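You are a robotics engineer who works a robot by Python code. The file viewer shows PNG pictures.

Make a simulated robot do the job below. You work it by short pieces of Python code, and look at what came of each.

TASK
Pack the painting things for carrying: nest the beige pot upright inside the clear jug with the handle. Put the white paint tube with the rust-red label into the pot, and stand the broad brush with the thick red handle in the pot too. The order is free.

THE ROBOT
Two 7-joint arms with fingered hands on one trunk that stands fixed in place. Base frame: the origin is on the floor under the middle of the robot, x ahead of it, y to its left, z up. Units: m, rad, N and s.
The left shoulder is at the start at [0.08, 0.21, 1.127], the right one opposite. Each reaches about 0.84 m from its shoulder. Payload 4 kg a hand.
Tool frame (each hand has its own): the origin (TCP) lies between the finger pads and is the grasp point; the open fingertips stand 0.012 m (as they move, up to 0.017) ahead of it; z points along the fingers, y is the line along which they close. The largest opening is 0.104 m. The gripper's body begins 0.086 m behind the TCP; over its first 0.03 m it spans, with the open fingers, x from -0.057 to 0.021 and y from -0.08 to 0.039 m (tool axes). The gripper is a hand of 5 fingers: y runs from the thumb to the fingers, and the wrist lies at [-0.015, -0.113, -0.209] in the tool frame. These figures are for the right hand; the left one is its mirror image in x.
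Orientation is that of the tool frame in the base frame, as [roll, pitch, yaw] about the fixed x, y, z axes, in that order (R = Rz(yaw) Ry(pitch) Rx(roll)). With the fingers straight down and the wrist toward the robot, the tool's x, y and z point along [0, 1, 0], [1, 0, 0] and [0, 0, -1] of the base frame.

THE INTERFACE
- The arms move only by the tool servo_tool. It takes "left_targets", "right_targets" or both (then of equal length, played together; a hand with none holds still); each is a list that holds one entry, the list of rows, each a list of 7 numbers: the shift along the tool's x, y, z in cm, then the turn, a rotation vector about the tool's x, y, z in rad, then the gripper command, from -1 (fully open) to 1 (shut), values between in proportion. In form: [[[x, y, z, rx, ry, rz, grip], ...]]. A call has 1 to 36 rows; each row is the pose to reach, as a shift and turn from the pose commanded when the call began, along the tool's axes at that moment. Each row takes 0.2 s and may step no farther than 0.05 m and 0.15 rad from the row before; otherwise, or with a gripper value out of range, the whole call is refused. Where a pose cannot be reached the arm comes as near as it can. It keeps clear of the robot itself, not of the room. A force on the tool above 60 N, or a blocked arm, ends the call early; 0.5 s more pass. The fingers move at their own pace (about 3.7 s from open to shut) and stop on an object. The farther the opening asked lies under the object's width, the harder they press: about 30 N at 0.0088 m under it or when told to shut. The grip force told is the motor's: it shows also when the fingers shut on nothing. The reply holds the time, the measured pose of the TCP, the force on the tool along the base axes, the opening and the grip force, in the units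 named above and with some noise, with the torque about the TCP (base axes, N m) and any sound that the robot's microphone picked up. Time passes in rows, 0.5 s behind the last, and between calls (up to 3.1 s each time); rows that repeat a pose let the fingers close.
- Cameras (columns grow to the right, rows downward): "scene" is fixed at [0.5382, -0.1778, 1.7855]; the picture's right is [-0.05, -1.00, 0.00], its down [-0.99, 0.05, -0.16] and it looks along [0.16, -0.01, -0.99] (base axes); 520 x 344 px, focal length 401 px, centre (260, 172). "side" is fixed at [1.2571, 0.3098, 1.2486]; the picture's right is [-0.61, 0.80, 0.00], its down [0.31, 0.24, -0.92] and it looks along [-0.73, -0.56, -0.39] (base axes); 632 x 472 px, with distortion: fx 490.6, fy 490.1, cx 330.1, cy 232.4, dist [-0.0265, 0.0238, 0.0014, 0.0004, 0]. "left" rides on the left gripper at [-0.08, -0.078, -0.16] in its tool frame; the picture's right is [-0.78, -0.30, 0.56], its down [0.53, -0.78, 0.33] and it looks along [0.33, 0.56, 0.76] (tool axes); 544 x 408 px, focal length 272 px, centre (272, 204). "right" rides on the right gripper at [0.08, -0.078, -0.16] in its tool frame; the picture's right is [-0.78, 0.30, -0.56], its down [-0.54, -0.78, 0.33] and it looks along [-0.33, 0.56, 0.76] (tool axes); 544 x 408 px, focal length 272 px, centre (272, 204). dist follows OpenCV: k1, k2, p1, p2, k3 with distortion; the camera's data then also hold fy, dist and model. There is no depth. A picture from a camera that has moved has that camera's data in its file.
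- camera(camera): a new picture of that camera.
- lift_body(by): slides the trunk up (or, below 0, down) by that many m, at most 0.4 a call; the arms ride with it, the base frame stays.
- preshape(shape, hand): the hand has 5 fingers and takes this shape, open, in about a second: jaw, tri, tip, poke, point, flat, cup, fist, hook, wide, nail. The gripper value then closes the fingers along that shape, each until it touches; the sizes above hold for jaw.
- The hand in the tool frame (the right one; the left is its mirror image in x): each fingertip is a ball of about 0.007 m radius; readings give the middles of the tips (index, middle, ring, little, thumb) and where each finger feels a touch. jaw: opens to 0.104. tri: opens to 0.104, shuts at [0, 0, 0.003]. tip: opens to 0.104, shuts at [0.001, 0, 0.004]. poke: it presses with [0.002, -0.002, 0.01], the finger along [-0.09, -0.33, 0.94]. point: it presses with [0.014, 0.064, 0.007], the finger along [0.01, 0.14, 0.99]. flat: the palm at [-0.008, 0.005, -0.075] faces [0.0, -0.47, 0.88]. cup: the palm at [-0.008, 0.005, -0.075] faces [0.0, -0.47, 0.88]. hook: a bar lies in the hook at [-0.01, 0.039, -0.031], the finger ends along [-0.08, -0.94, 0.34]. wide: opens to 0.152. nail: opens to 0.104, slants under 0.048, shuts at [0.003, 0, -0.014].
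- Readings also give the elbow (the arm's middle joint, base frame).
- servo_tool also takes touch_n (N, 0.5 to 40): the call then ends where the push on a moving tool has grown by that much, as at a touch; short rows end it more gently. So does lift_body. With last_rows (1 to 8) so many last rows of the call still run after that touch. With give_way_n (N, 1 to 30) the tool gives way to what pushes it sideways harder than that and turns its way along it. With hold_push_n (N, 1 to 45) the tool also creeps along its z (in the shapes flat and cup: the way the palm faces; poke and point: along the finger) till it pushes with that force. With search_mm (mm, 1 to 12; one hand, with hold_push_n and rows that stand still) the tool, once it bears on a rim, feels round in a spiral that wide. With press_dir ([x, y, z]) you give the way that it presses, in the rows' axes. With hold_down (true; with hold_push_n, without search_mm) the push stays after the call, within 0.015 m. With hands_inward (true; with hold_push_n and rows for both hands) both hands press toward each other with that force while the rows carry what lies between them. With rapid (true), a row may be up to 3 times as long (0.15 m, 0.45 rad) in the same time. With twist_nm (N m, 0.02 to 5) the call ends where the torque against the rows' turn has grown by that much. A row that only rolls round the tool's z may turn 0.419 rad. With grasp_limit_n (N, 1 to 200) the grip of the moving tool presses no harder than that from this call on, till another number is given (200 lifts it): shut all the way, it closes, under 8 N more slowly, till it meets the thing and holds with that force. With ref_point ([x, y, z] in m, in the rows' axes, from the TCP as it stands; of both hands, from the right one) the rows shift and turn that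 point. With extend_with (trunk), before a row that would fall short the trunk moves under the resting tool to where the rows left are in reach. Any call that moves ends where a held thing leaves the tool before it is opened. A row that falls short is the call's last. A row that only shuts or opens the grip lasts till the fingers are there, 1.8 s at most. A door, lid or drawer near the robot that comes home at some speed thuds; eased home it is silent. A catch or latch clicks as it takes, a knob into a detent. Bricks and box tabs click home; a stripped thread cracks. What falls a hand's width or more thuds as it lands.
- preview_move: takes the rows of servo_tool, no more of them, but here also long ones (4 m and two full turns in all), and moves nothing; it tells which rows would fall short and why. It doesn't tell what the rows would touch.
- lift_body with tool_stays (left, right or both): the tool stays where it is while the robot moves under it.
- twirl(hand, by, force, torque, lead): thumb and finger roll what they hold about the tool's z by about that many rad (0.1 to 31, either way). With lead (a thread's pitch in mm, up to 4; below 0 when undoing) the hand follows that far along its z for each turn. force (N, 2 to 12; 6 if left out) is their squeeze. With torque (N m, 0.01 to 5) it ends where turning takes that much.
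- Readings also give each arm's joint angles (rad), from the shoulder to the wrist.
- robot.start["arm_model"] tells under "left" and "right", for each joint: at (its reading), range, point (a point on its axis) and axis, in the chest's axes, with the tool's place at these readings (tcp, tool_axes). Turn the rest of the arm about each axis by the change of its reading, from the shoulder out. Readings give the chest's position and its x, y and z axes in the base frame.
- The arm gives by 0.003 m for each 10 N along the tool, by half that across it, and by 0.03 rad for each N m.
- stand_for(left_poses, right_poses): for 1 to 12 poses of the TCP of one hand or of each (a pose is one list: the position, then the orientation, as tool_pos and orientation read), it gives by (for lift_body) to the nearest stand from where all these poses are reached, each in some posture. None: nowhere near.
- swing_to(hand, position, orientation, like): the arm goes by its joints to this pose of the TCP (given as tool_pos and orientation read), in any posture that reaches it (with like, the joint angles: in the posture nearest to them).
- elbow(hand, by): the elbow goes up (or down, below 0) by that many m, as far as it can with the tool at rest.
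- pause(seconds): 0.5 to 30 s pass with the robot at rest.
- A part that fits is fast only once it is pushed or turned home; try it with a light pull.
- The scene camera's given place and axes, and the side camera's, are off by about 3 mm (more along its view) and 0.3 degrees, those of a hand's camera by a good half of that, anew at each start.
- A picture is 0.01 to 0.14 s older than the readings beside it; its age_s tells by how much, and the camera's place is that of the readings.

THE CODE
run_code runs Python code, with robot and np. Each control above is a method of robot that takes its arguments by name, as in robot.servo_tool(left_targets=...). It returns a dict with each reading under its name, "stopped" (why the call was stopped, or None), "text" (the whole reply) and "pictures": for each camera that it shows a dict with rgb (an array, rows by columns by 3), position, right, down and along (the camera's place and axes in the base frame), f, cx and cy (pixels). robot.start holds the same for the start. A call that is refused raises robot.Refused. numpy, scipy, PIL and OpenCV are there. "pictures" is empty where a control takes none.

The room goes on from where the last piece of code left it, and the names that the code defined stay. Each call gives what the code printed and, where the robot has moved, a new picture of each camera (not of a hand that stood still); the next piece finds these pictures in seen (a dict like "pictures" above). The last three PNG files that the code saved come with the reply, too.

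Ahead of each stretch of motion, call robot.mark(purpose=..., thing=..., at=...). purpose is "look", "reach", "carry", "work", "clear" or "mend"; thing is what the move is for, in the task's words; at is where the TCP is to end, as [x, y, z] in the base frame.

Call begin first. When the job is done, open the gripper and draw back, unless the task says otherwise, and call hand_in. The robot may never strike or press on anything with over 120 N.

Request:
begin()

```text
The code runs in /workdir/runs/start0.
time_s: 0.0
left_tool_pos: [0.587, 0.0732, 1.0791]
left_orientation: [-3.14, -0.001, 1.571]
left_wrist_force: [-0.2, 0.1, -0.1]
left_ft_torque: [-0.02, 0.03, 0.0]
left_width: 0.1036
left_gripper_force: 0.0
left_shape: jaw
left_fingertips: [[-0.0057, 0.058, 0.0027], [0.0112, 0.0588, 0.0046], [0.0277, 0.0604, 0.0], [0.0429, 0.0573, -0.019], [-0.0002, -0.0588, 0.0023]]
left_joint angles: [-0.251, 1.271, -0.072, 1.365, -0.119, -2.009, 0.209]
left_elbow: [0.3526, 0.14, 1.0227]
right_tool_pos: [0.4803, -0.3892, 1.1866]
right_orientation: [-3.14, -0.001, 1.57]
right_wrist_force: [0.6, 1.3, -0.6]
right_ft_torque: [-0.02, 0.0, -0.01]
right_width: 0.1035
right_gripper_force: 0.1
right_shape: jaw
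right_fingertips: [[0.0061, 0.0574, 0.0032], [-0.0111, 0.0587, 0.0035], [-0.0282, 0.0589, -0.0006], [-0.0429, 0.0572, -0.0188], [0.0003, -0.0586, 0.0014]]
right_joint angles: [0.99, 1.644, -0.49, 1.389, 1.168, -2.014, 0.175]
right_elbow: [0.2378, -0.4668, 1.1309]
trunk travel left (down, up): [-0.502, 0.338]
chest position: [0.003, -0.0011, 1.1263]
chest axes: [[1.0, 0.0002, -0.0029], [-0.0002, 1.0, 0.0013], [0.0029, -0.0013, 1.0]]
at 0 s; pictures: scene, right, left, side
```

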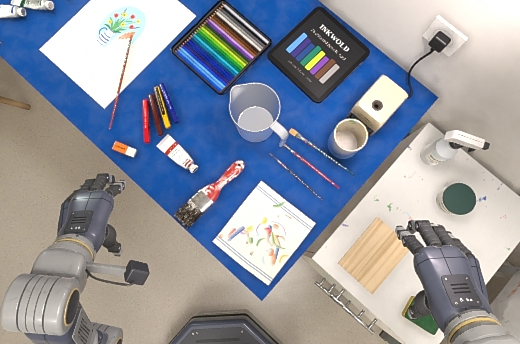

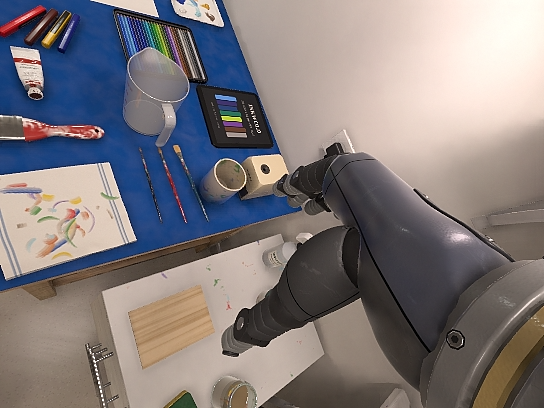

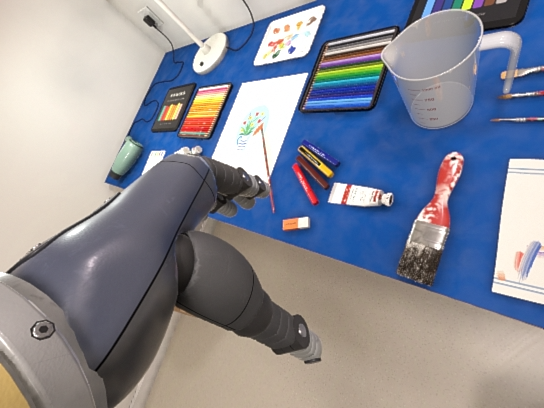

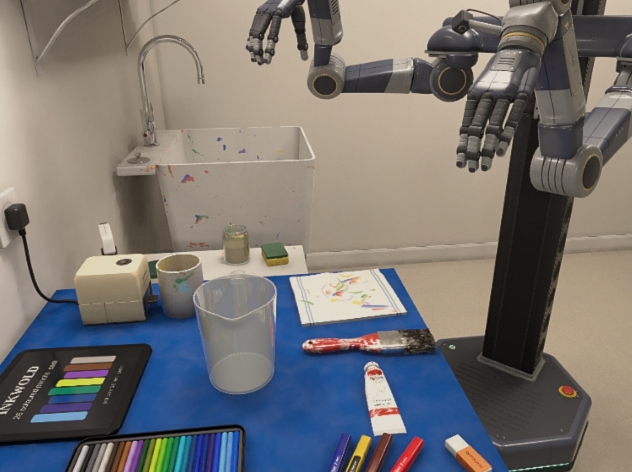

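```python
import numpy as np, cv2
from PIL import Image
S=robot.start
print(S.keys())
for k,p in S['pictures'].items():
    print(k,{a:(b if a!='rgb' else b.shape) for a,b in p.items()})
print(S['arm_model'])
def crop(p,box,s,name):
    im=Image.fromarray(p['rgb']).crop(box)
    im=im.resize((im.width*s,im.height*s),Image.BICUBIC)
    a=np.array(im).copy()
    x0,y0,x1,y1=box
    step=10 if s>=6 else 20
    for x in range((x0+step-1)//step*step,x1,step):
        X=int((x-x0+.5)*s); cv2.line(a,(X,0),(X,8),(255,255,0),1); cv2.putText(a,str(x),(X-10,20),0,.35,(255,255,0),1)
    for y in range((y0+step-1)//step*step,y1,step):
        Y=int((y-y0+.5)*s); cv2.line(a,(0,Y),(8,Y),(255,255,0),1); cv2.putText(a,str(y),(10,Y+4),0,.35,(255,255,0),1)
    Image.fromarray(a).save(name)
P0=S['pictures']
crop(P0['scene'],(140,60,420,240),4,'a.png')
crop(P0['side'],(140,230,460,450),4,'b.png')
crop(P0['right'],(0,30,300,230),4,'c.png')
```

```text
dict_keys(['stopped', 'text', 'time_s', 'left_tool_pos', 'left_orientation', 'left_wrist_force', 'left_ft_torque', 'left_width', 'left_gripper_force', 'left_shape', 'left_fingertips', 'left_joint angles', 'left_elbow', 'right_tool_pos', 'right_orientation', 'right_wrist_force', 'right_ft_torque', 'right_width', 'right_gripper_force', 'right_shape', 'right_fingertips', 'right_joint angles', 'right_elbow', 'trunk travel left (down, up)', 'chest position', 'chest axes', 'pictures', 'arm_model'])
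scene {'position': array([ 0.5382, -0.1778,  1.7855]), 'right': array([-0.0478, -0.9989,  0.    ]), 'down': array([-0.9856,  0.0472, -0.1625]), 'along': array([ 0.1623, -0.0078, -0.9867]), 'f': 401.0, 'cx': 260.0, 'cy': 172.0, 'age_s': 0.027, 'rgb': (344, 520, 3)}
right {'position': array([ 0.4028, -0.3067,  1.347 ]), 'right': array([ 0.2962, -0.7766,  0.5559]), 'down': array([-0.7768, -0.5346, -0.3331]), 'along': array([ 0.5558, -0.3332, -0.7617]), 'f': 272.5, 'cx': 272.0, 'cy': 204.0, 'age_s': 0.024, 'rgb': (408, 544, 3)}
left {'position': array([ 0.5105, -0.0088,  1.2393]), 'right': array([-0.2966, -0.776 , -0.5567]), 'down': array([-0.7778,  0.5345, -0.3306]), 'along': array([ 0.5541,  0.335 , -0.7621]), 'f': 272.5, 'cx': 272.0, 'cy': 204.0, 'age_s': 0.046, 'rgb': (408, 544, 3)}
side {'position': array([1.2571, 0.3098, 1.2486]), 'right': array([-0.6055,  0.7959,  0.    ]), 'down': array([ 0.313 ,  0.2381, -0.9194]), 'along': array([-0.7317, -0.5567, -0.3933]), 'f': 490.6, 'cx': 330.1, 'cy': 232.4, 'fy': 490.1, 'dist': array([-0.0265,  0.0238,  0.0014,  0.0004,  0.    ]), 'model': 'radial', 'age_s': 0.038, 'rgb': (472, 632, 3)}
{'left': {'at': [-0.25045, 1.27008, -0.07156, 1.36555, -0.11833, -2.008, 0.20909], 'range': [[-1.8675, 1.8675], [-1.15192, 2.16421], [-2.56563, 2.56563], [0.03491, 2.56563], [-2.86234, 2.86234], [-2.00713, 2.00713], [-3.00197, 3.00197]], 'point': [[0.0765, 0.2115, 0.0701], [0.0767, 0.2114, 0.0001], [0.16, 0.1901, -0.0263], [0.3492, 0.1431, -0.107], [0.3753, 0.1293, -0.0134], [0.4668, 0.0912, 0.1648], [0.5092, 0.0911, 0.1091]], 'axis': [[-0.0029, 0.0013, 1.0], [-0.2479, -0.9688, 0.0005], [-0.9262, 0.2371, 0.2931], [-0.2676, -0.9611, -0.0679], [-0.4488, 0.1867, -0.8739], [-0.165, -0.9784, -0.1242], [-0.6056, 0.0011, 0.7958]], 'slides': [False, False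, False, False, False, False, False], 'tcp': [0.5813, 0.0759, -0.0438], 'tool_axes': [[-0.0002, 1.0, -0.0015], [1.0, 0.0002, 0.0048], [0.0048, -0.0015, -1.0]]}, 'right': {'at': [0.98943, 1.64497, -0.48974, 1.38946, 1.1671, -2.01463, 0.17506], 'range': [[-1.8675, 1.8675], [-1.15192, 2.16421], [-2.56563, 2.56563], [0.03491, 2.56563], [-2.86234, 2.86234], [-2.00713, 2.00713], [-3.00197, 3.00197]], 'point': [[0.0765, -0.2085, 0.0706], [0.0767, -0.2085, 0.0006], [0.126, -0.2835, 0.0075], [0.2338, -0.4648, 0.006], [0.2673, -0.4321, 0.0922], [0.3586, -0.3997, 0.2717], [0.401, -0.3998, 0.216]], 'axis': [[0.0029, -0.0013, -1.0], [-0.8357, -0.5492, -0.0018], [0.5475, -0.8333, 0.0767], [-0.758, -0.455, 0.4674], [0.4475, 0.1586, 0.8801], [0.1387, -0.9845, 0.1069], [0.6057, -0.0011, -0.7957]], 'slides': [False, False, False, False, False, False, False], 'tcp': [0.4731, -0.385, 0.063], 'tool_axes': [[-0.0001, 1.0, -0.0014], [1.0, 0.0001, 0.0049], [0.0049, -0.0014, -1.0]]}}
at 0 s; pictures: a.png, b.png, c.png
```

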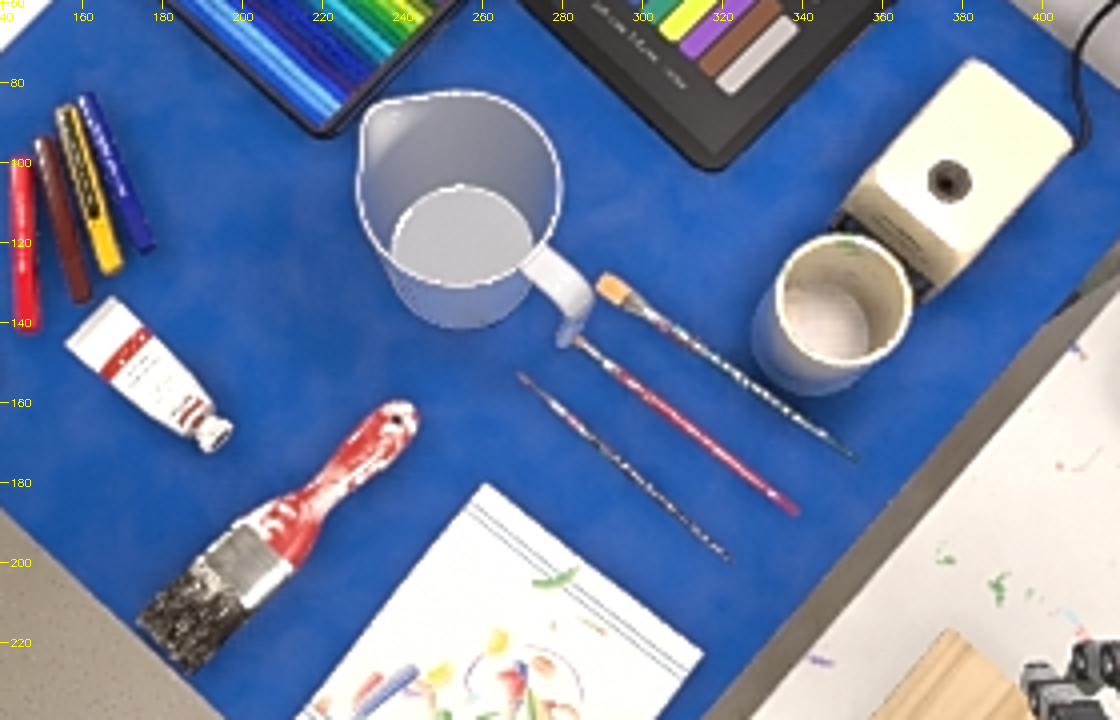

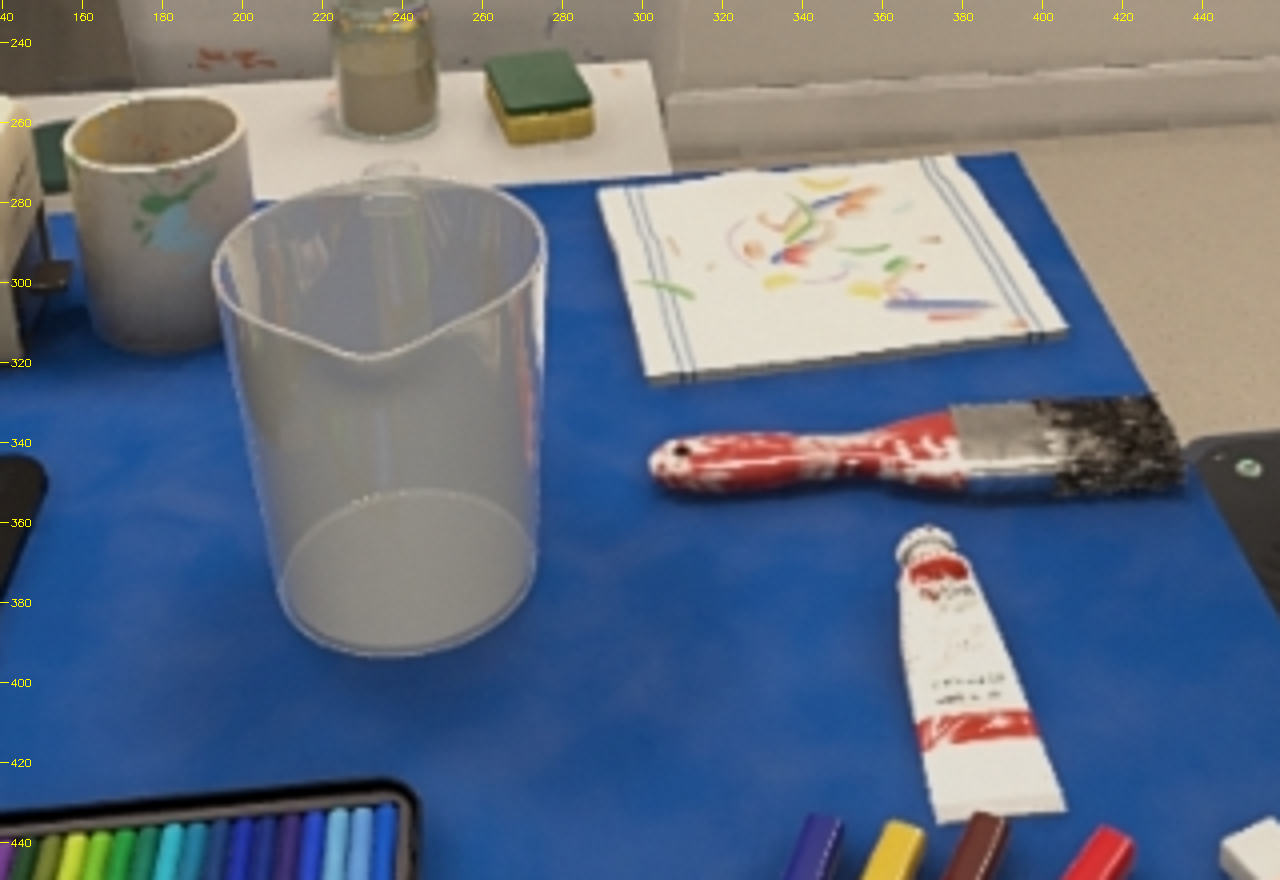

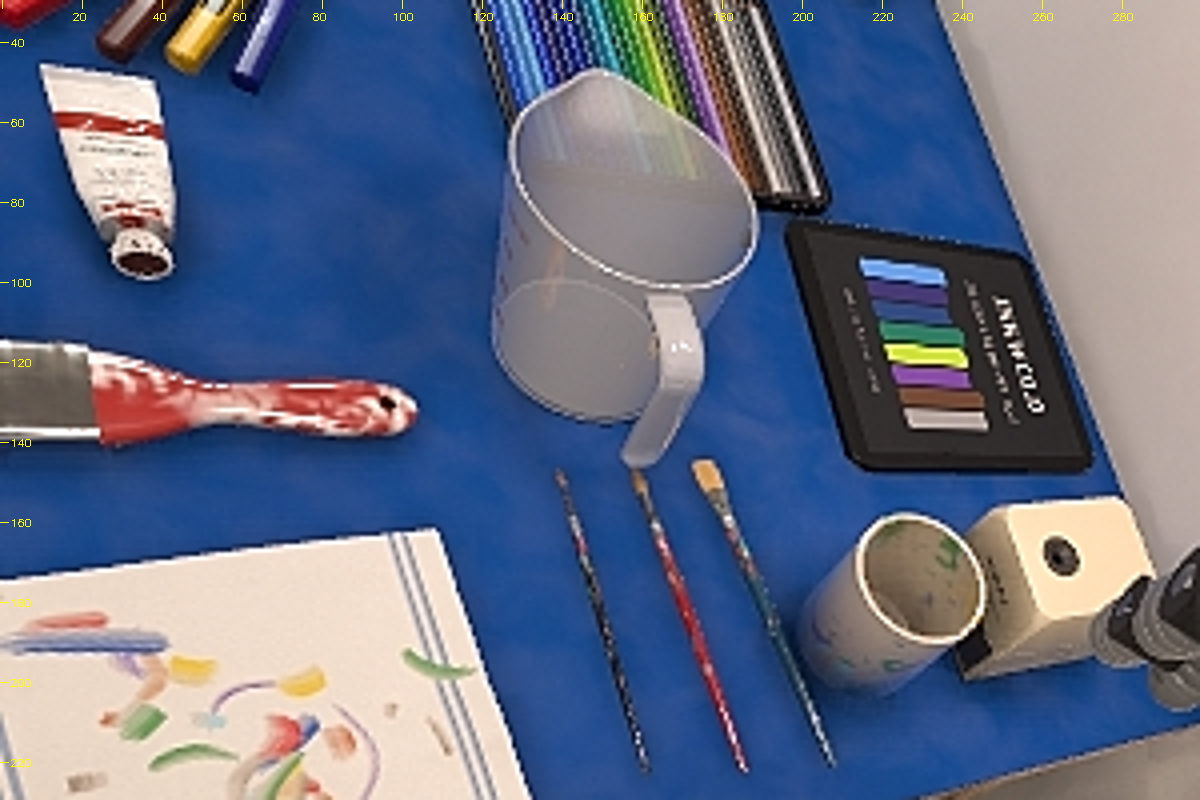

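```python
from scipy.spatial.transform import Rotation as Rot
from scipy.optimize import least_squares
def ray(p,u,v):
    if 'dist' in p:
        K=np.array([[p['f'],0,p['cx']],[0,p['fy'],p['cy']],[0,0,1]])
        x,y=cv2.undistortPoints(np.array([[[u,v]]],float),K,np.array(p['dist']))[0,0]
    else:
        x=(u-p['cx'])/p['f'];y=(v-p['cy'])/p['f']
    d=np.array(p['along'])+x*np.array(p['right'])+y*np.array(p['down'])
    return np.array(p['position']),d/np.linalg.norm(d)
def proj(p,X):
    X=np.atleast_2d(X)-p['position']
    z=X@p['along'];x=X@p['right']/z;y=X@p['down']/z
    if 'dist' in p:
        k1,k2,p1,p2,k3=p['dist'];r2=x*x+y*y;g=1+k1*r2+k2*r2*r2
        x,y=x*g+2*p1*x*y+p2*(r2+2*x*x),y*g+p1*(r2+2*y*y)+2*p2*x*y
    return np.c_[p['cx']+p['f']*x,p['cy']+p.get('fy',p['f'])*y]
def onz(p,u,v,z):
    o,d=ray(p,u,v);return o+d*(z-o[2])/d[2]
def tri(obs):
    A=np.zeros((3,3));b=np.zeros(3)
    for p,u,v in obs:
        o,d=ray(p,u,v);M=np.eye(3)-np.outer(d,d);A+=M;b+=M@o
    X=np.linalg.solve(A,b)
    return X,[np.round(proj(p,X)[0]-[u,v],1) for p,u,v in obs]
np.set_printoptions(precision=4,suppress=True,linewidth=160)
sc,sd,rc,lc=P0['scene'],P0['side'],P0['right'],P0['left']
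def A(x,y):return (sc,140+x/4-.5,60+y/4-.5)
def B(x,y):return (sd,140+x/4-.5,230+y/4-.5)
def C(x,y):return (rc,0+x/4-.5,30+y/4-.5)
print('cloth corner',tri([A(486,483),B(647,378),C(437,529)]))
print('brush hole',tri([A(397,419),B(681,451),C(387,403)]))
print('tube corner1',tri([A(66,343),B(1067,810),C(40,64)]))
print('tube corner2',tri([A(111,296),B(938,823),C(157,79)]))
print('spout',tri([A(368,106),B(365,359),C(594,69)]))
crop(lc,(290,0,544,300),4,'a.png')
crop(sc,(0,0,120,80),6,'b.png')
crop(lc,(90,90,250,210),6,'c.png')
```

```text
cloth corner (array([ 0.689 , -0.1859,  0.7468]), [array([-0.6, -0.7]), array([ 1. , -0.4]), array([1.1, 1.1])])
brush hole (array([ 0.7322, -0.1302,  0.756 ]), [array([-0.5, -0.6]), array([ 1.1, -0.4]), array([1.2, 1. ])])
tube corner1 (array([0.7966, 0.0887, 0.743 ]), [array([-0.5, -0.5]), array([ 0.2, -0.6]), array([0.5, 1.1])])
tube corner2 (array([0.8281, 0.0575, 0.7437]), [array([-0.3, -0.9]), array([ 0.3, -0.7]), array([-0.2,  1. ])])
spout (array([ 0.8946, -0.1264,  0.8856]), [array([-0.5,  0.1]), array([3.3, 0.7]), array([2.9, 0.5])])
at 0 s; pictures: a.png, b.png, c.png
```

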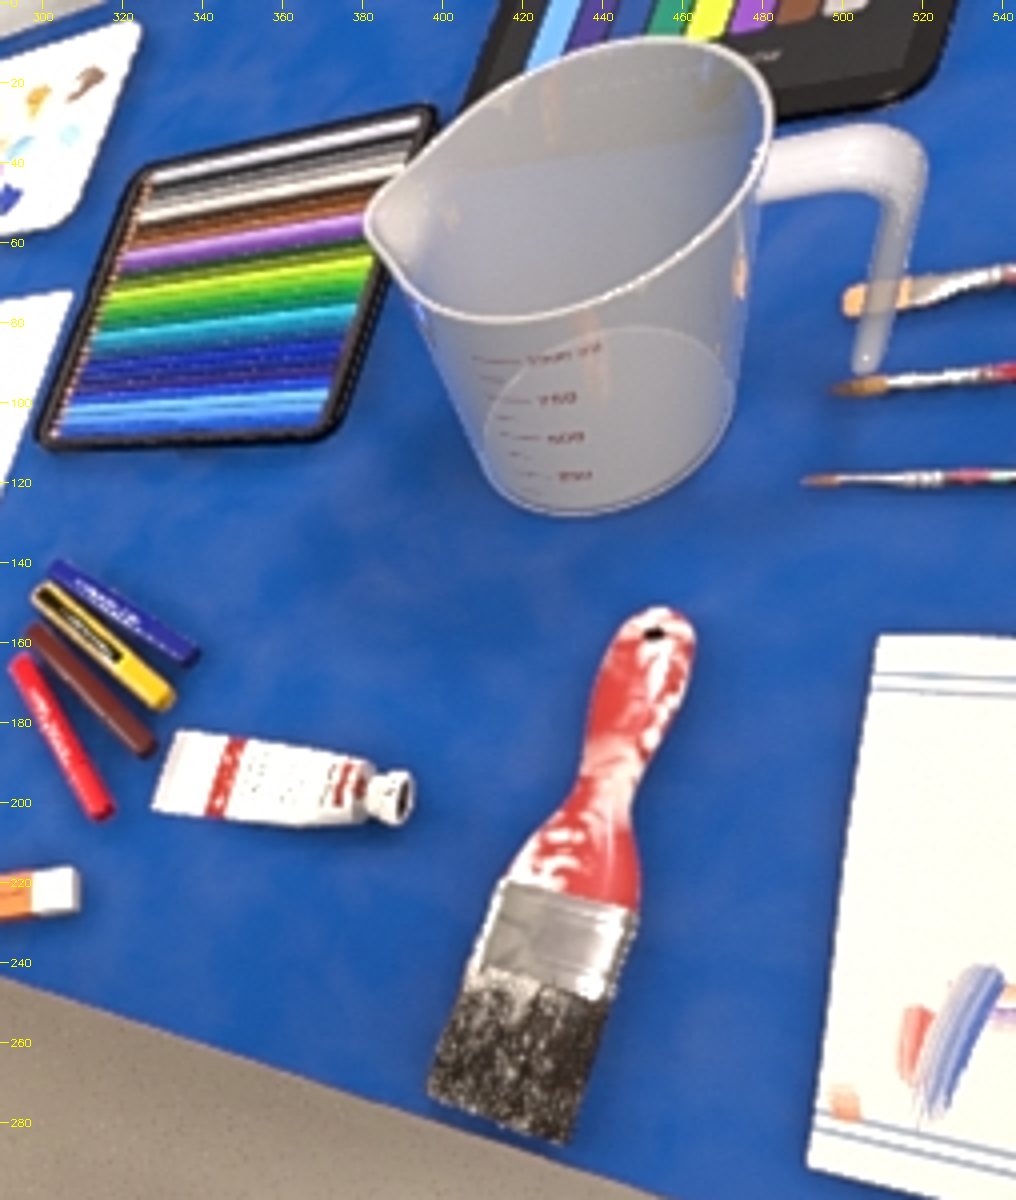

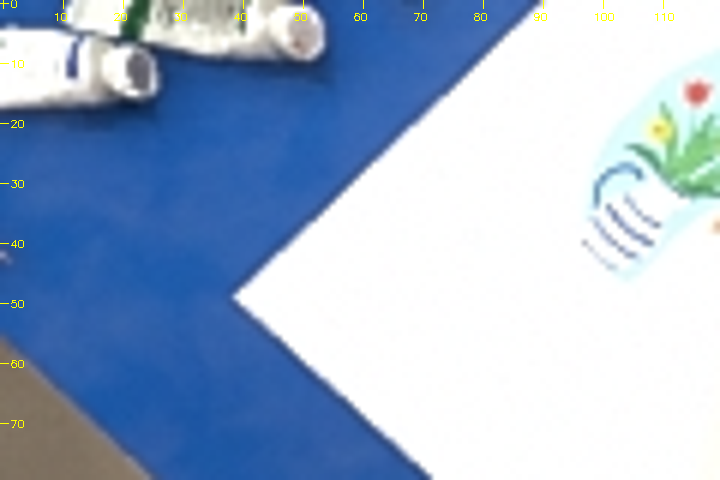

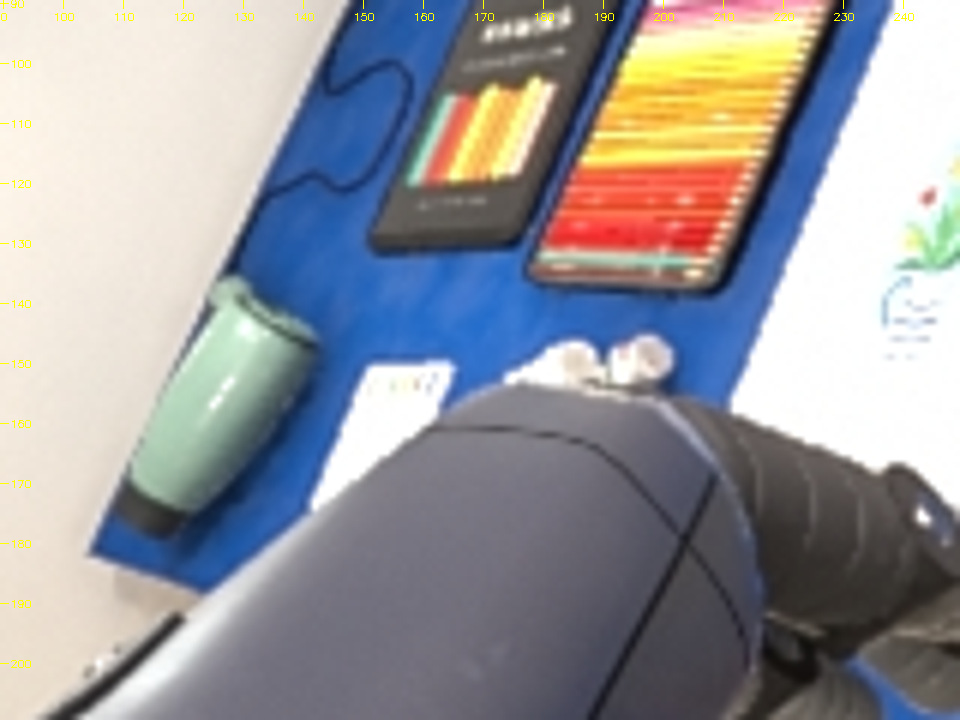

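```python
crop(sc,(315,70,425,170),9,'a.png')
crop(sd,(65,240,215,335),8,'b.png')
crop(rc,(190,145,300,215),10,'c.png')
```

```text
at 0 s; pictures: a.png, b.png, c.png
```

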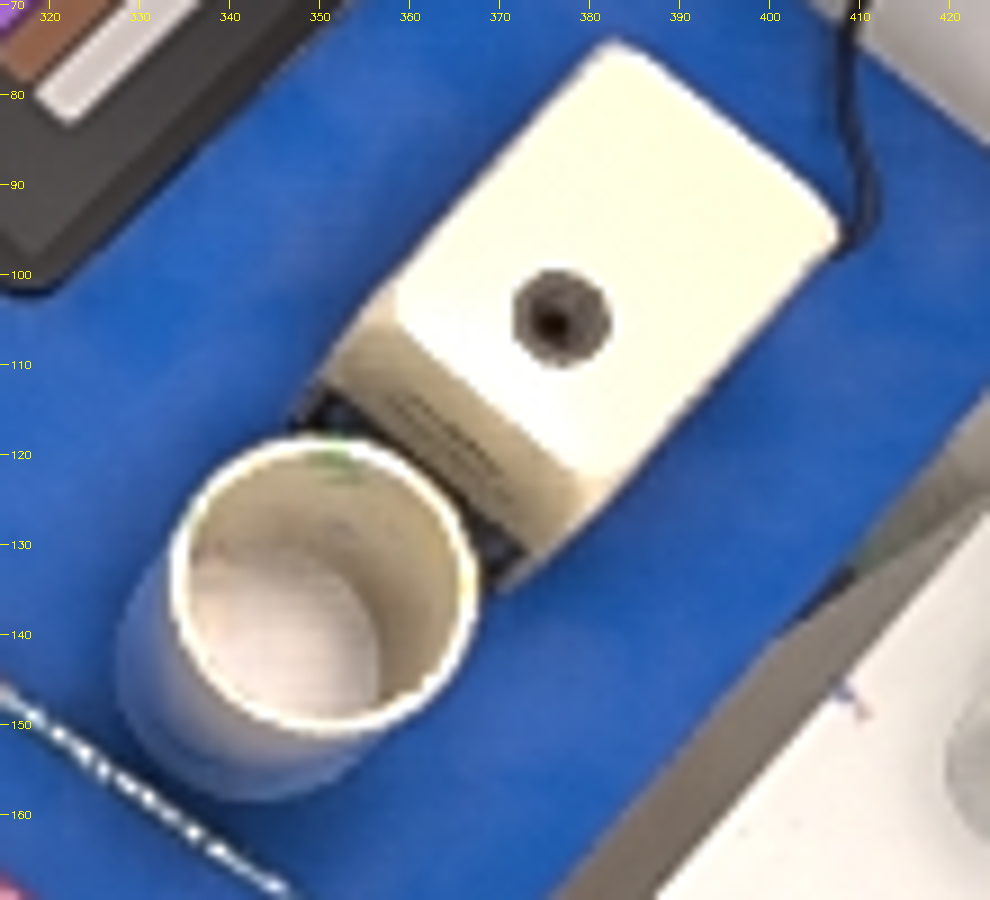

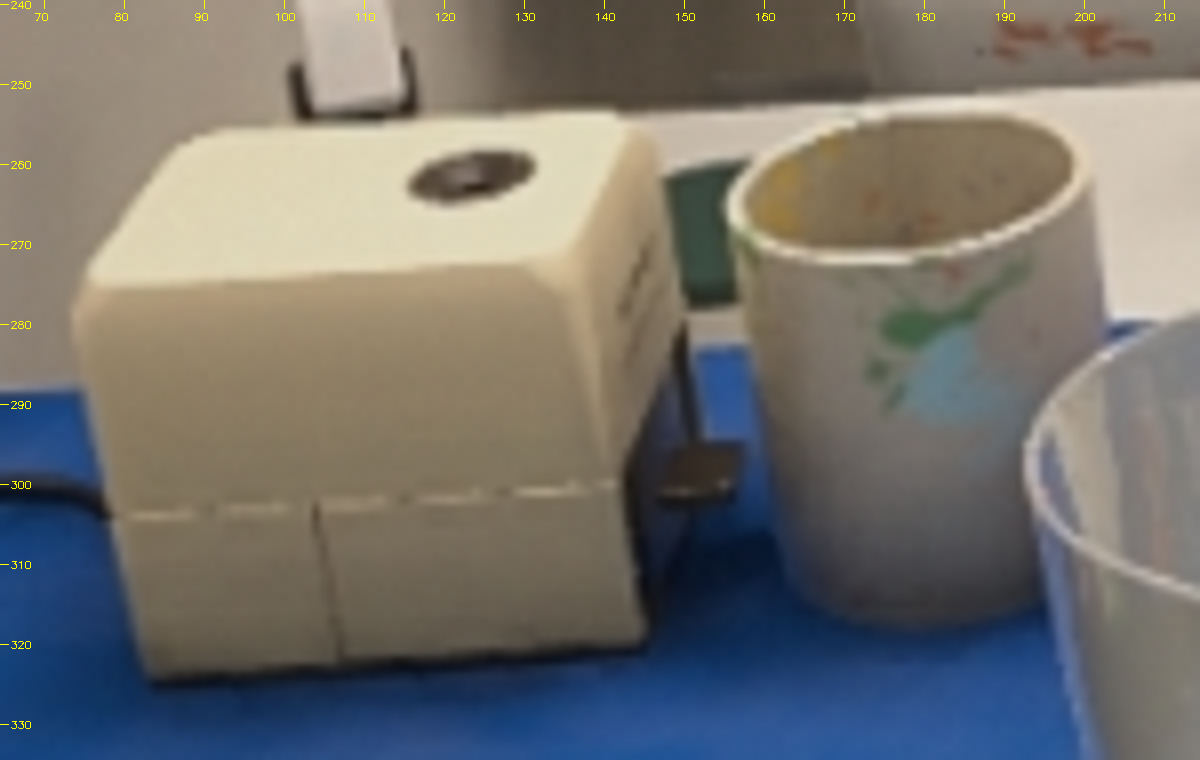

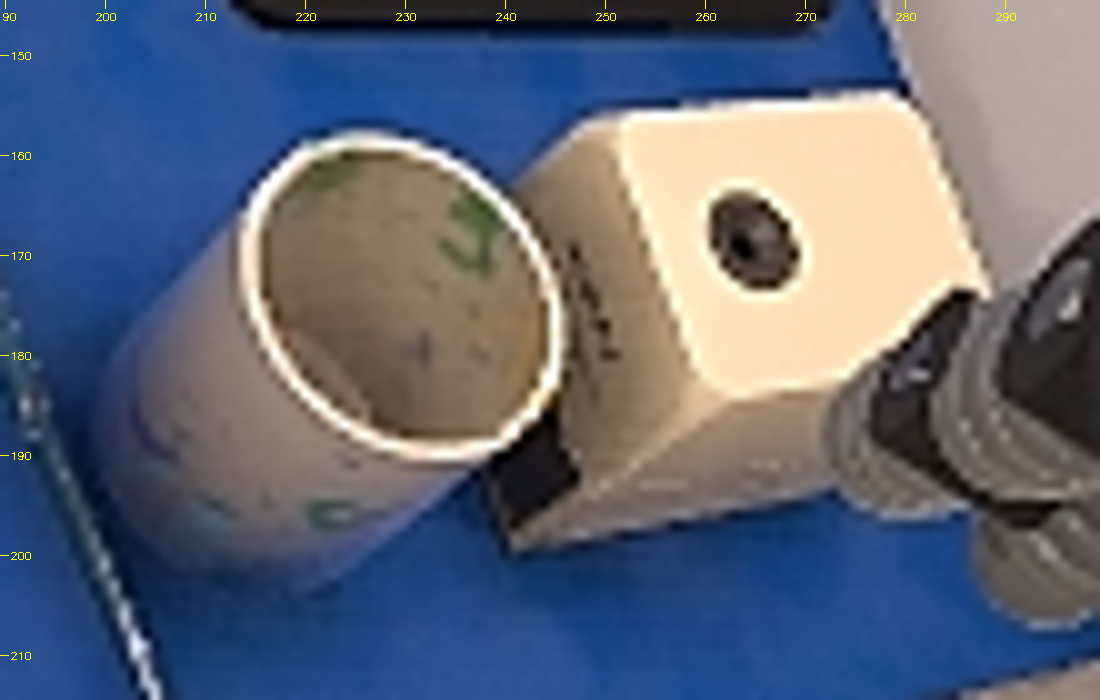

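```python
def L(x,y):return (lc,290+x/4-.5,y/4-.5)
def A2(x,y):return (sc,315+x/9-.5,70+y/9-.5)
def B2(x,y):return (sd,65+x/8-.5,240+y/8-.5)
def C2(x,y):return (rc,190+x/10-.5,145+y/10-.5)
for k,p in P0.items(): p['name']=k
pts={
'cloth':[A(486,483),B(647,378),C(437,529),L(878,634)],
'hole':[A(397,419),B(681,451),C(387,403),L(654,633)],
't1':[A(66,343),B(1067,810),C(40,64),L(152,809)],
't2':[A(111,296),B(938,823),C(157,79),L(179,731)],
'sharp':[A2(561,318),B2(472,177),C2(755,241)],
'b1tip':[A(518,373),C(559,469),L(803,482)],
'b3tip':[A(601,281),C(703,461),L(844,302)],
'cloth2':[B(1068,327),L(807,1163),(sc,212.5,241.5)],
'fer1':[A(243,523),B(963,461),C(89,346),L(508,881)],
'fer2':[A(289,566),B(950,406),C(100,430),L(631,909)],
'cap':[A(221,439),C(143,263),L(402,798)],
}
circ={
'pot':[A2(*q) for q in [(178,570),(320,443),(470,590),(335,727),(215,483),(425,482),(432,685),(222,680)]]+[B2(*q) for q in [(735,207),(880,258),(1083,165),(950,110),(800,143),(1010,230),(780,246),(1050,125)]]+[C2(*q) for q in [(250,245),(360,141),(555,330),(445,449),(305,385),(490,195),(528,410),(283,170)]],
'jug':[A(*q) for q in [(359,187),(461,286),(561,187),(461,92),(532,120),(390,258),(531,257)]]+[B(*q) for q in [(215,272),(545,245),(400,177),(290,198),(500,194),(505,302),(245,317)]]+[C(*q) for q in [(512,155),(755,225),(680,287),(560,237),(700,143),(620,275),(735,269)]]+[L(*q) for q in [(510,321),(600,298),(700,238),(772,120),(680,39),(560,64),(745,62),(450,312)]],
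'jugb':[B(*q) for q in [(278,597),(385,656),(538,560),(490,626),(310,638)]]+[C(*q) for q in [(492,335),(530,395),(600,422)]]+[L(*q) for q in [(570,516),(500,486),(660,492),(720,435)]]+[A(*q) for q in [(462,328),(410,305),(515,303)]],
'potb':[A2(*q) for q in [(116,660),(155,762),(255,802),(330,783)]]+[B2(*q) for q in [(920,634),(820,612),(1020,615)]]+[C2(*q) for q in [(98,420),(150,535),(270,594)]],
}
names=['scene','side','right','left']
def adj(p,d):
    q=dict(p);R=Rot.from_rotvec(d[3:]).as_matrix()
    q['position']=p['position']+d[:3]
    for k in('right','down','along'):q[k]=R@p[k]
    return q
def unpack(x):
    cams={n:adj(P0[n],x[6*i:6*i+6]) for i,n in enumerate(names)}
    X=x[24:24+3*len(pts)].reshape(-1,3);Cc=x[24+3*len(pts):].reshape(-1,4)
    return cams,X,Cc
def res(x,off):
    cams,X,Cc=unpack(x);r=[]
    for i,n in enumerate(names):
        s=1 if i<2 else .6
        r+=list(x[6*i:6*i+3]/(.003*s))+list(x[6*i+3:6*i+6]/(.005*s))
    for Xi,ob in zip(X,pts.values()):
        for p,u,v in ob:r+=list((proj(cams[p['name']],Xi)[0]-[u+off,v+off])/.5)
    for c,ob in zip(Cc,circ.values()):
        for p,u,v in ob:
            q=onz(cams[p['name']],u+off,v+off,c[2]);r.append((np.hypot(*(q[:2]-c[:2]))-c[3])/.0012)
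    return np.array(r)
x0=np.r_[np.zeros(24),np.ravel([tri(o)[0] for o in pts.values()]),.77,-.41,.84,.04,.84,-.18,.88,.055,.84,-.18,.74,.045,.77,-.41,.74,.04]
for off in(0,.5):
    s=least_squares(res,x0,args=(off,),loss='soft_l1')
    cams,X,Cc=unpack(s.x);print(off,s.cost);print(s.x[:24].reshape(4,6))
    for n,a in zip(pts,X):print(n,a)
    for n,a in zip(circ,Cc):print(n,a)
```

```text
0 26.554008618431656
[[ 0.0004  0.0011 -0.0022  0.0024 -0.002  -0.0012]
 [-0.001  -0.0003 -0.0006 -0.0002  0.0008 -0.0031]
 [-0.0015 -0.0014  0.0029 -0.0003  0.0002  0.0011]
 [ 0.0021  0.001  -0.0007  0.0013 -0.0016  0.0008]]
cloth [ 0.6893 -0.1841  0.7481]
hole [ 0.7324 -0.1284  0.7571]
t1 [0.797  0.0906 0.7442]
t2 [0.8282 0.0591 0.7447]
sharp [ 0.8454 -0.474   0.8486]
b1tip [ 0.7623 -0.2088  0.7443]
b3tip [ 0.8219 -0.2675  0.7475]
cloth2 [ 0.539  -0.0521  0.7494]
fer1 [ 0.6707 -0.0281  0.7602]
fer2 [ 0.6389 -0.0564  0.7583]
cap [ 0.7251 -0.0125  0.758 ]
pot [ 0.7767 -0.4053  0.8408  0.0389]
jug [ 0.8432 -0.1765  0.8868  0.0586]
jugb [ 0.8438 -0.1766  0.7442  0.0496]
potb [ 0.7772 -0.4057  0.7441  0.0403]
0.5 26.829430411745072
[[ 0.0005  0.0012 -0.0018  0.0027 -0.0024 -0.0011]
 [-0.0009 -0.0005 -0.0006 -0.0007  0.0008 -0.0022]
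 [-0.0016 -0.0011  0.0022 -0.0002  0.0006  0.0015]
 [ 0.002   0.0008 -0.0007  0.0012 -0.0018  0.0005]]
cloth [ 0.6887 -0.1848  0.7467]
hole [ 0.7318 -0.1291  0.7558]
t1 [0.7964 0.0901 0.7429]
t2 [0.8277 0.0587 0.7433]
sharp [ 0.8451 -0.4753  0.8473]
b1tip [ 0.7618 -0.2096  0.7428]
b3tip [ 0.8216 -0.2685  0.7459]
cloth2 [ 0.5383 -0.0526  0.7481]
fer1 [ 0.67   -0.0286  0.759 ]
fer2 [ 0.6382 -0.0569  0.757 ]
cap [ 0.7245 -0.013   0.7567]
pot [ 0.7763 -0.4065  0.8395  0.0389]
jug [ 0.8428 -0.1772  0.8858  0.0587]
jugb [ 0.8434 -0.1775  0.7428  0.0497]
potb [ 0.7768 -0.4069  0.7425  0.0404]
at 0 s; pictures: none, as the robot has not moved
```

```python
crop(sd,(230,0,350,90),9,'a.png')
crop(sd,(430,10,580,190),6,'b.png')
crop(rc,(200,130,480,380),4,'c.png')
print(S['text'])
print([m for m in dir(robot) if not m.startswith('_')])
```

```text
time_s: 0.0
left_tool_pos: [0.587, 0.0732, 1.0791]
left_orientation: [-3.14, -0.001, 1.571]
left_wrist_force: [-0.2, 0.1, -0.1]
left_ft_torque: [-0.02, 0.03, 0.0]
left_width: 0.1036
left_gripper_force: 0.0
left_shape: jaw
left_fingertips: [[-0.0057, 0.058, 0.0027], [0.0112, 0.0588, 0.0046], [0.0277, 0.0604, 0.0], [0.0429, 0.0573, -0.019], [-0.0002, -0.0588, 0.0023]]
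left_joint angles: [-0.251, 1.271, -0.072, 1.365, -0.119, -2.009, 0.209]
left_elbow: [0.3526, 0.14, 1.0227]
right_tool_pos: [0.4803, -0.3892, 1.1866]
right_orientation: [-3.14, -0.001, 1.57]
right_wrist_force: [0.6, 1.3, -0.6]
right_ft_torque: [-0.02, 0.0, -0.01]
right_width: 0.1035
right_gripper_force: 0.1
right_shape: jaw
right_fingertips: [[0.0061, 0.0574, 0.0032], [-0.0111, 0.0587, 0.0035], [-0.0282, 0.0589, -0.0006], [-0.0429, 0.0572, -0.0188], [0.0003, -0.0586, 0.0014]]
right_joint angles: [0.99, 1.644, -0.49, 1.389, 1.168, -2.014, 0.175]
right_elbow: [0.2378, -0.4668, 1.1309]
trunk travel left (down, up): [-0.502, 0.338]
chest position: [0.003, -0.0011, 1.1263]
chest axes: [[1.0, 0.0002, -0.0029], [-0.0002, 1.0, 0.0013], [0.0029, -0.0013, 1.0]]
['Refused', 'start']
at 0 s; pictures: a.png, b.png, c.png
```

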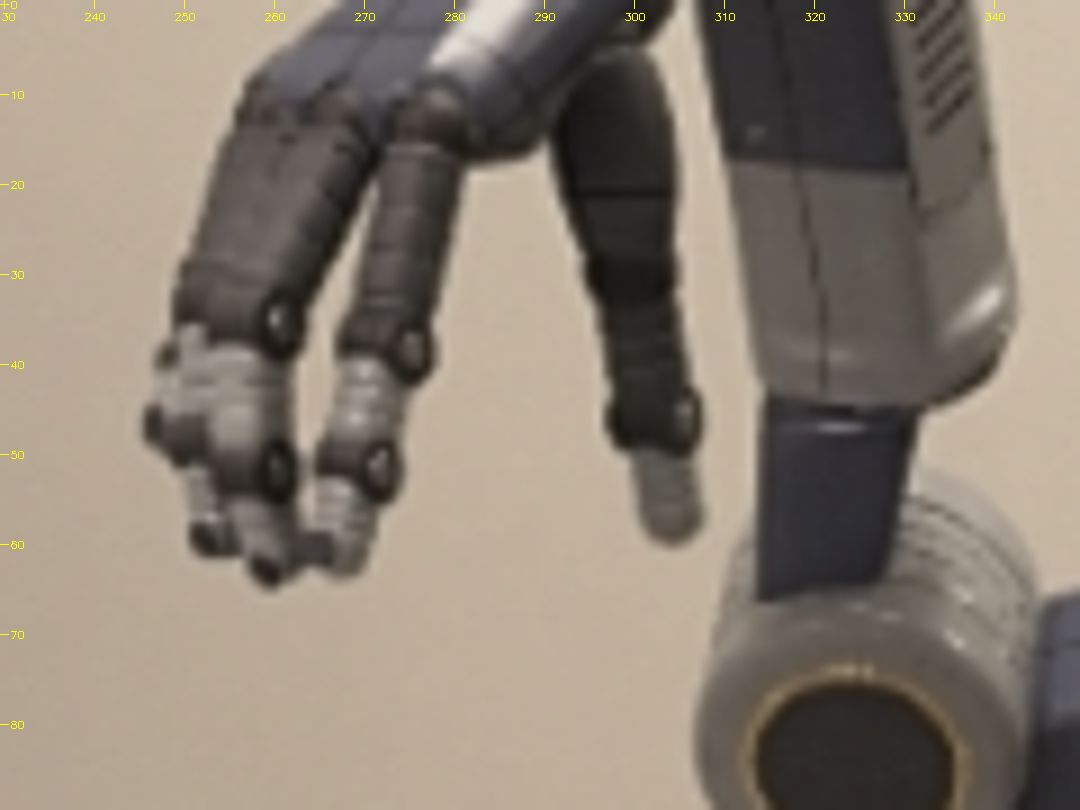

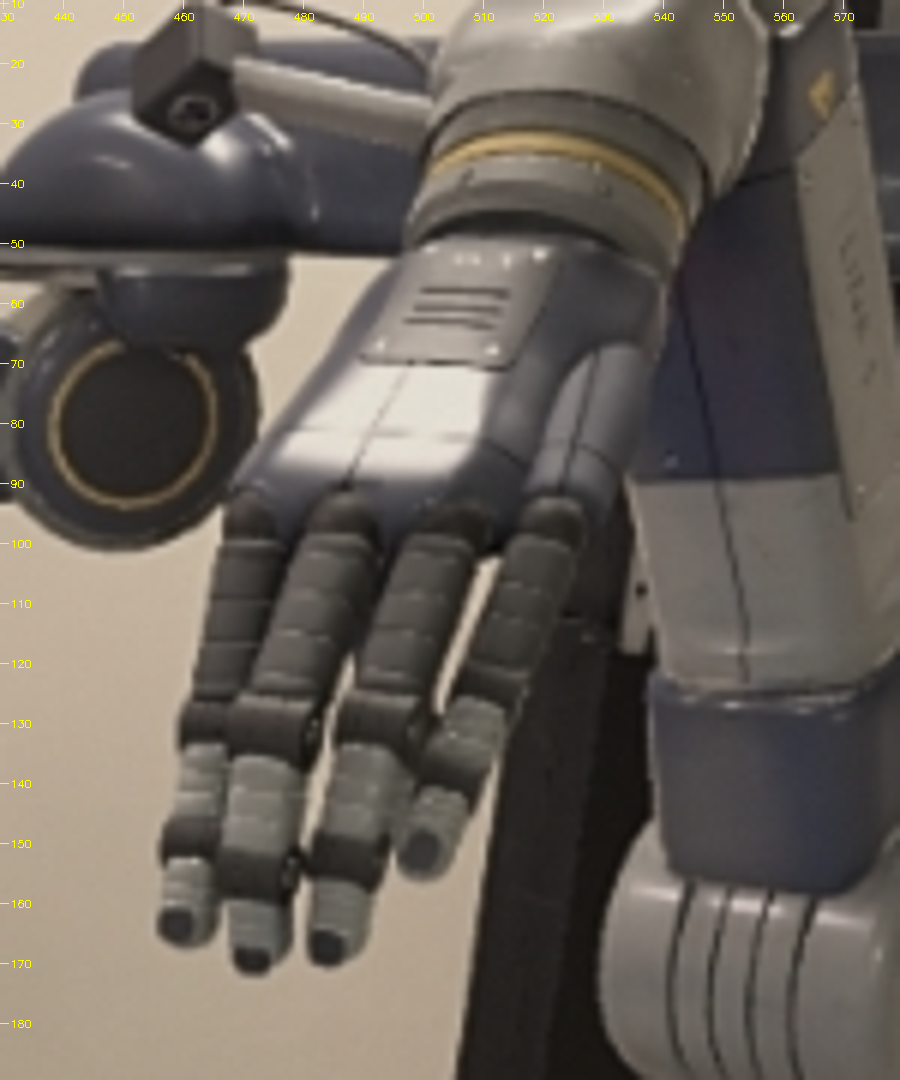

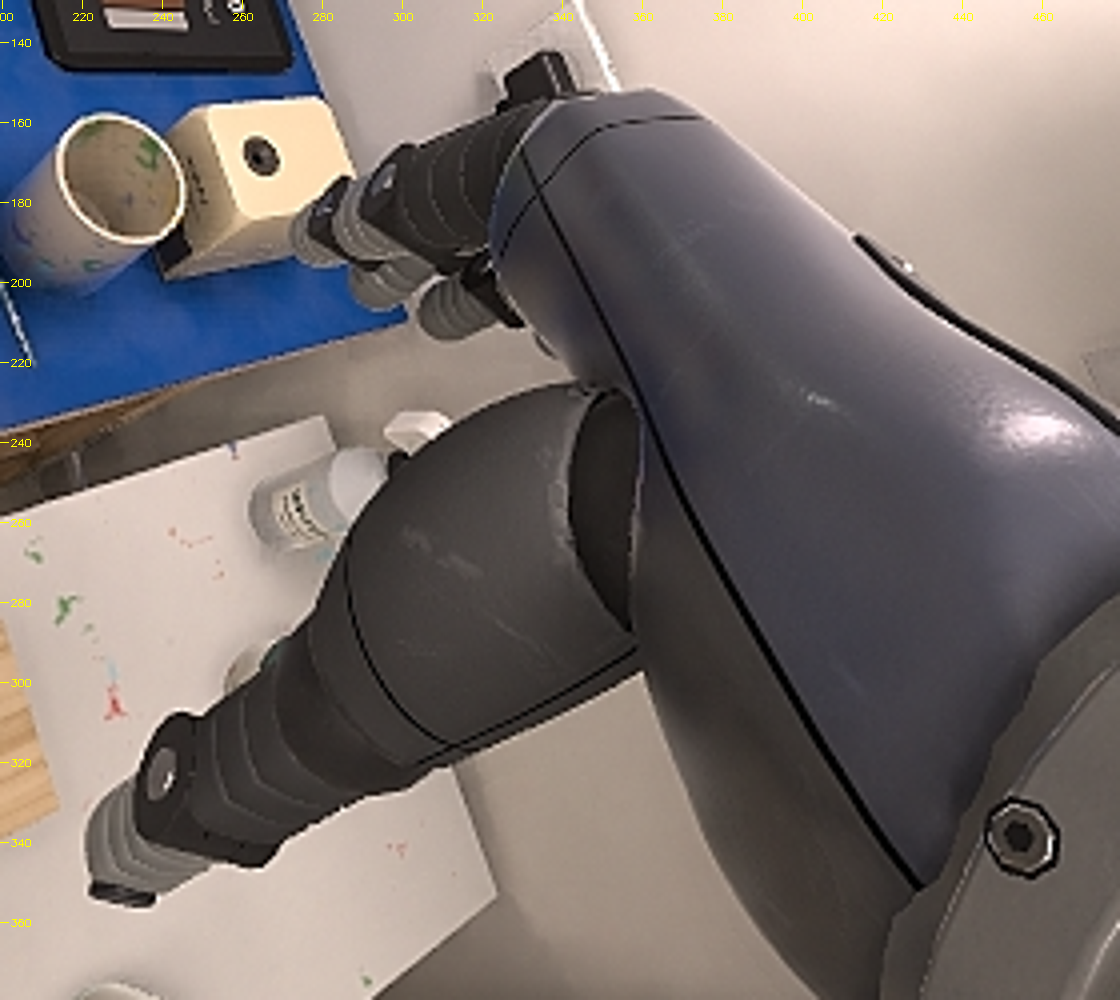

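```python
s=least_squares(res,x0,args=(0.25,),loss='soft_l1');cams,X,Cc=unpack(s.x);camadj=s.x[:24].reshape(4,6);print(Cc)
def RM(o):return Rot.from_euler('xyz',o).as_matrix()
def intool(p,pos,R,mirror=False):
    q=dict(p);m=np.array([-1 if mirror else 1,1,1])
    q['position']=R.T@(p['position']-np.array(pos))*m
    for k in('right','down','along'):q[k]=R.T@p[k]*m
    return q
sR=intool(cams['side'],S['right_tool_pos'],RM(S['right_orientation']))
sL=intool(cams['side'],S['left_tool_pos'],RM(S['left_orientation']),True)
hR=intool(rc,S['right_tool_pos'],RM(S['right_orientation']))
a=lambda x,y:(sR,230+x/9-.25,y/9-.25)
b=lambda x,y:(sL,430+x/6-.25,10+y/6-.25)
c=lambda x,y:(hR,200+x/4-.25,130+y/4-.25)
J={'i_mcp':[a(432,110),b(252,518)],'i_pip':[a(388,345),b(208,722),c(405,180)],'i_dip':[a(360,465),b(192,840),c(335,213)],'i_tip':[a(340,548),b(188,918),c(322,235)],
'm_mcp':[a(335,115),b(343,515)],'m_pip':[a(262,315),b(275,725)],'m_dip':[a(255,468),b(262,875)],'m_tip':[a(272,555),b(260,945),c(382,280)],
'r_mcp':[a(270,105),b(448,520)],'r_pip':[a(210,295),b(385,718)],'r_dip':[a(200,435),b(352,868)],'r_tip':[a(220,528),b(338,936),c(445,312)],
't_tip':[a(670,515),c(135,850)],'t_ip':[a(655,420),c(205,790)],'t_mcp':[a(630,275),c(330,700)],'t_cmc':[a(605,80),c(520,520)]}
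for k,o in J.items():print(k,*tri(o))
```

```text
[[ 0.7765 -0.4059  0.8401  0.0389]
 [ 0.843  -0.1769  0.8863  0.0587]
 [ 0.8436 -0.1771  0.7435  0.0497]
 [ 0.777  -0.4063  0.7433  0.0403]]
i_mcp [ 0.0129  0.0327 -0.083 ] [array([-0. ,  0.3]), array([ 0. , -0.3])]
i_pip [ 0.0137  0.0473 -0.0382] [array([ 0.9, -0.2]), array([-1.2,  1.5]), array([4.1, 0.7])]
i_dip [ 0.0118  0.0544 -0.0137] [array([1.3, 0.2]), array([-1.2,  1.2]), array([4.7, 0.4])]
i_tip [0.008  0.0596 0.0019] [array([ 0.5, -0.3]), array([-0.6,  1. ]), array([1.7, 0.3])]
m_mcp [-0.0093  0.0382 -0.0841] [array([ 0.1, -0.8]), array([-0. ,  1.2])]
m_pip [-0.009   0.0634 -0.0443] [array([ 0. , -0.3]), array([-0. ,  0.5])]
m_dip [-0.0109  0.0662 -0.0134] [array([-0.,  0.]), array([0., 0.])]
m_tip [-0.0101  0.0617  0.0044] [array([ 0.6, -0. ]), array([-0.4,  0.8]), array([ 1.8, -0. ])]
r_mcp [-0.0308  0.0359 -0.0856] [array([ 0. , -0.3]), array([-0. ,  0.4])]
r_pip [-0.0302  0.0576 -0.0477] [array([ 0. , -0.1]), array([-0. ,  0.2])]
r_dip [-0.0293  0.0642 -0.0184] [array([-0.1,  0.6]), array([ 0.1, -0.9])]
r_tip [-0.0258  0.0611 -0.0002] [array([0.6, 0.2]), array([-1.1,  0.9]), array([2.8, 0.5])]
t_tip [ 0.0016 -0.0574  0.0023] [array([0.6, 0.3]), array([ 2.1, -0.7])]
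t_ip [ 0.0045 -0.0495 -0.0186] [array([0.7, 0.4]), array([ 2.9, -0.9])]
t_mcp [ 0.0076 -0.0396 -0.0489] [array([1.1, 0.8]), array([ 5.4, -1.6])]
t_cmc [ 0.0147 -0.0259 -0.0869] [array([1.7, 1.9]), array([11.4, -3.6])]
at 0 s; pictures: none, as the robot has not moved
```

```python
R0=np.array([[0,1,0],[1,0,0],[0,0,-1.]]).T
def Rz(a):return Rot.from_euler('z',a,degrees=True).as_matrix()
def Rx(a):return Rot.from_euler('x',a,degrees=True).as_matrix()
def Ry(a):return Rot.from_euler('y',a,degrees=True).as_matrix()
def ori(yaw,fwd=0,side=0):
    # fwd>0: fingers point toward tool +y ; side>0: fingers point toward tool +x
    return Rz(yaw)@R0@Rx(-fwd)@Ry(side)
def pose(p,R):return [float(v) for v in list(p)+list(Rot.from_matrix(R).as_euler('xyz'))]
print(ori(0,10,0)[:,2],ori(0,0,10)[:,2])
for x in (0.76,0.77,0.78,0.785,0.79,0.795,0.80,0.81):
    r=robot.stand_for(right_poses=[pose([x,-.175,.83],ori(-5,0))])
    print(x,r.get('text'))
print(r)
```

```text
[ 0.1736  0.     -0.9848] [ 0.      0.1736 -0.9848]
0.76 by: -0.1
0.77 by: None
0.78 by: None
0.785 by: None
0.79 by: None
0.795 by: None
0.8 by: None
0.81 by: None
{'stopped': None, 'text': 'by: None', 'by': None, 'pictures': {}}
at 0 s; pictures: scene, side
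```

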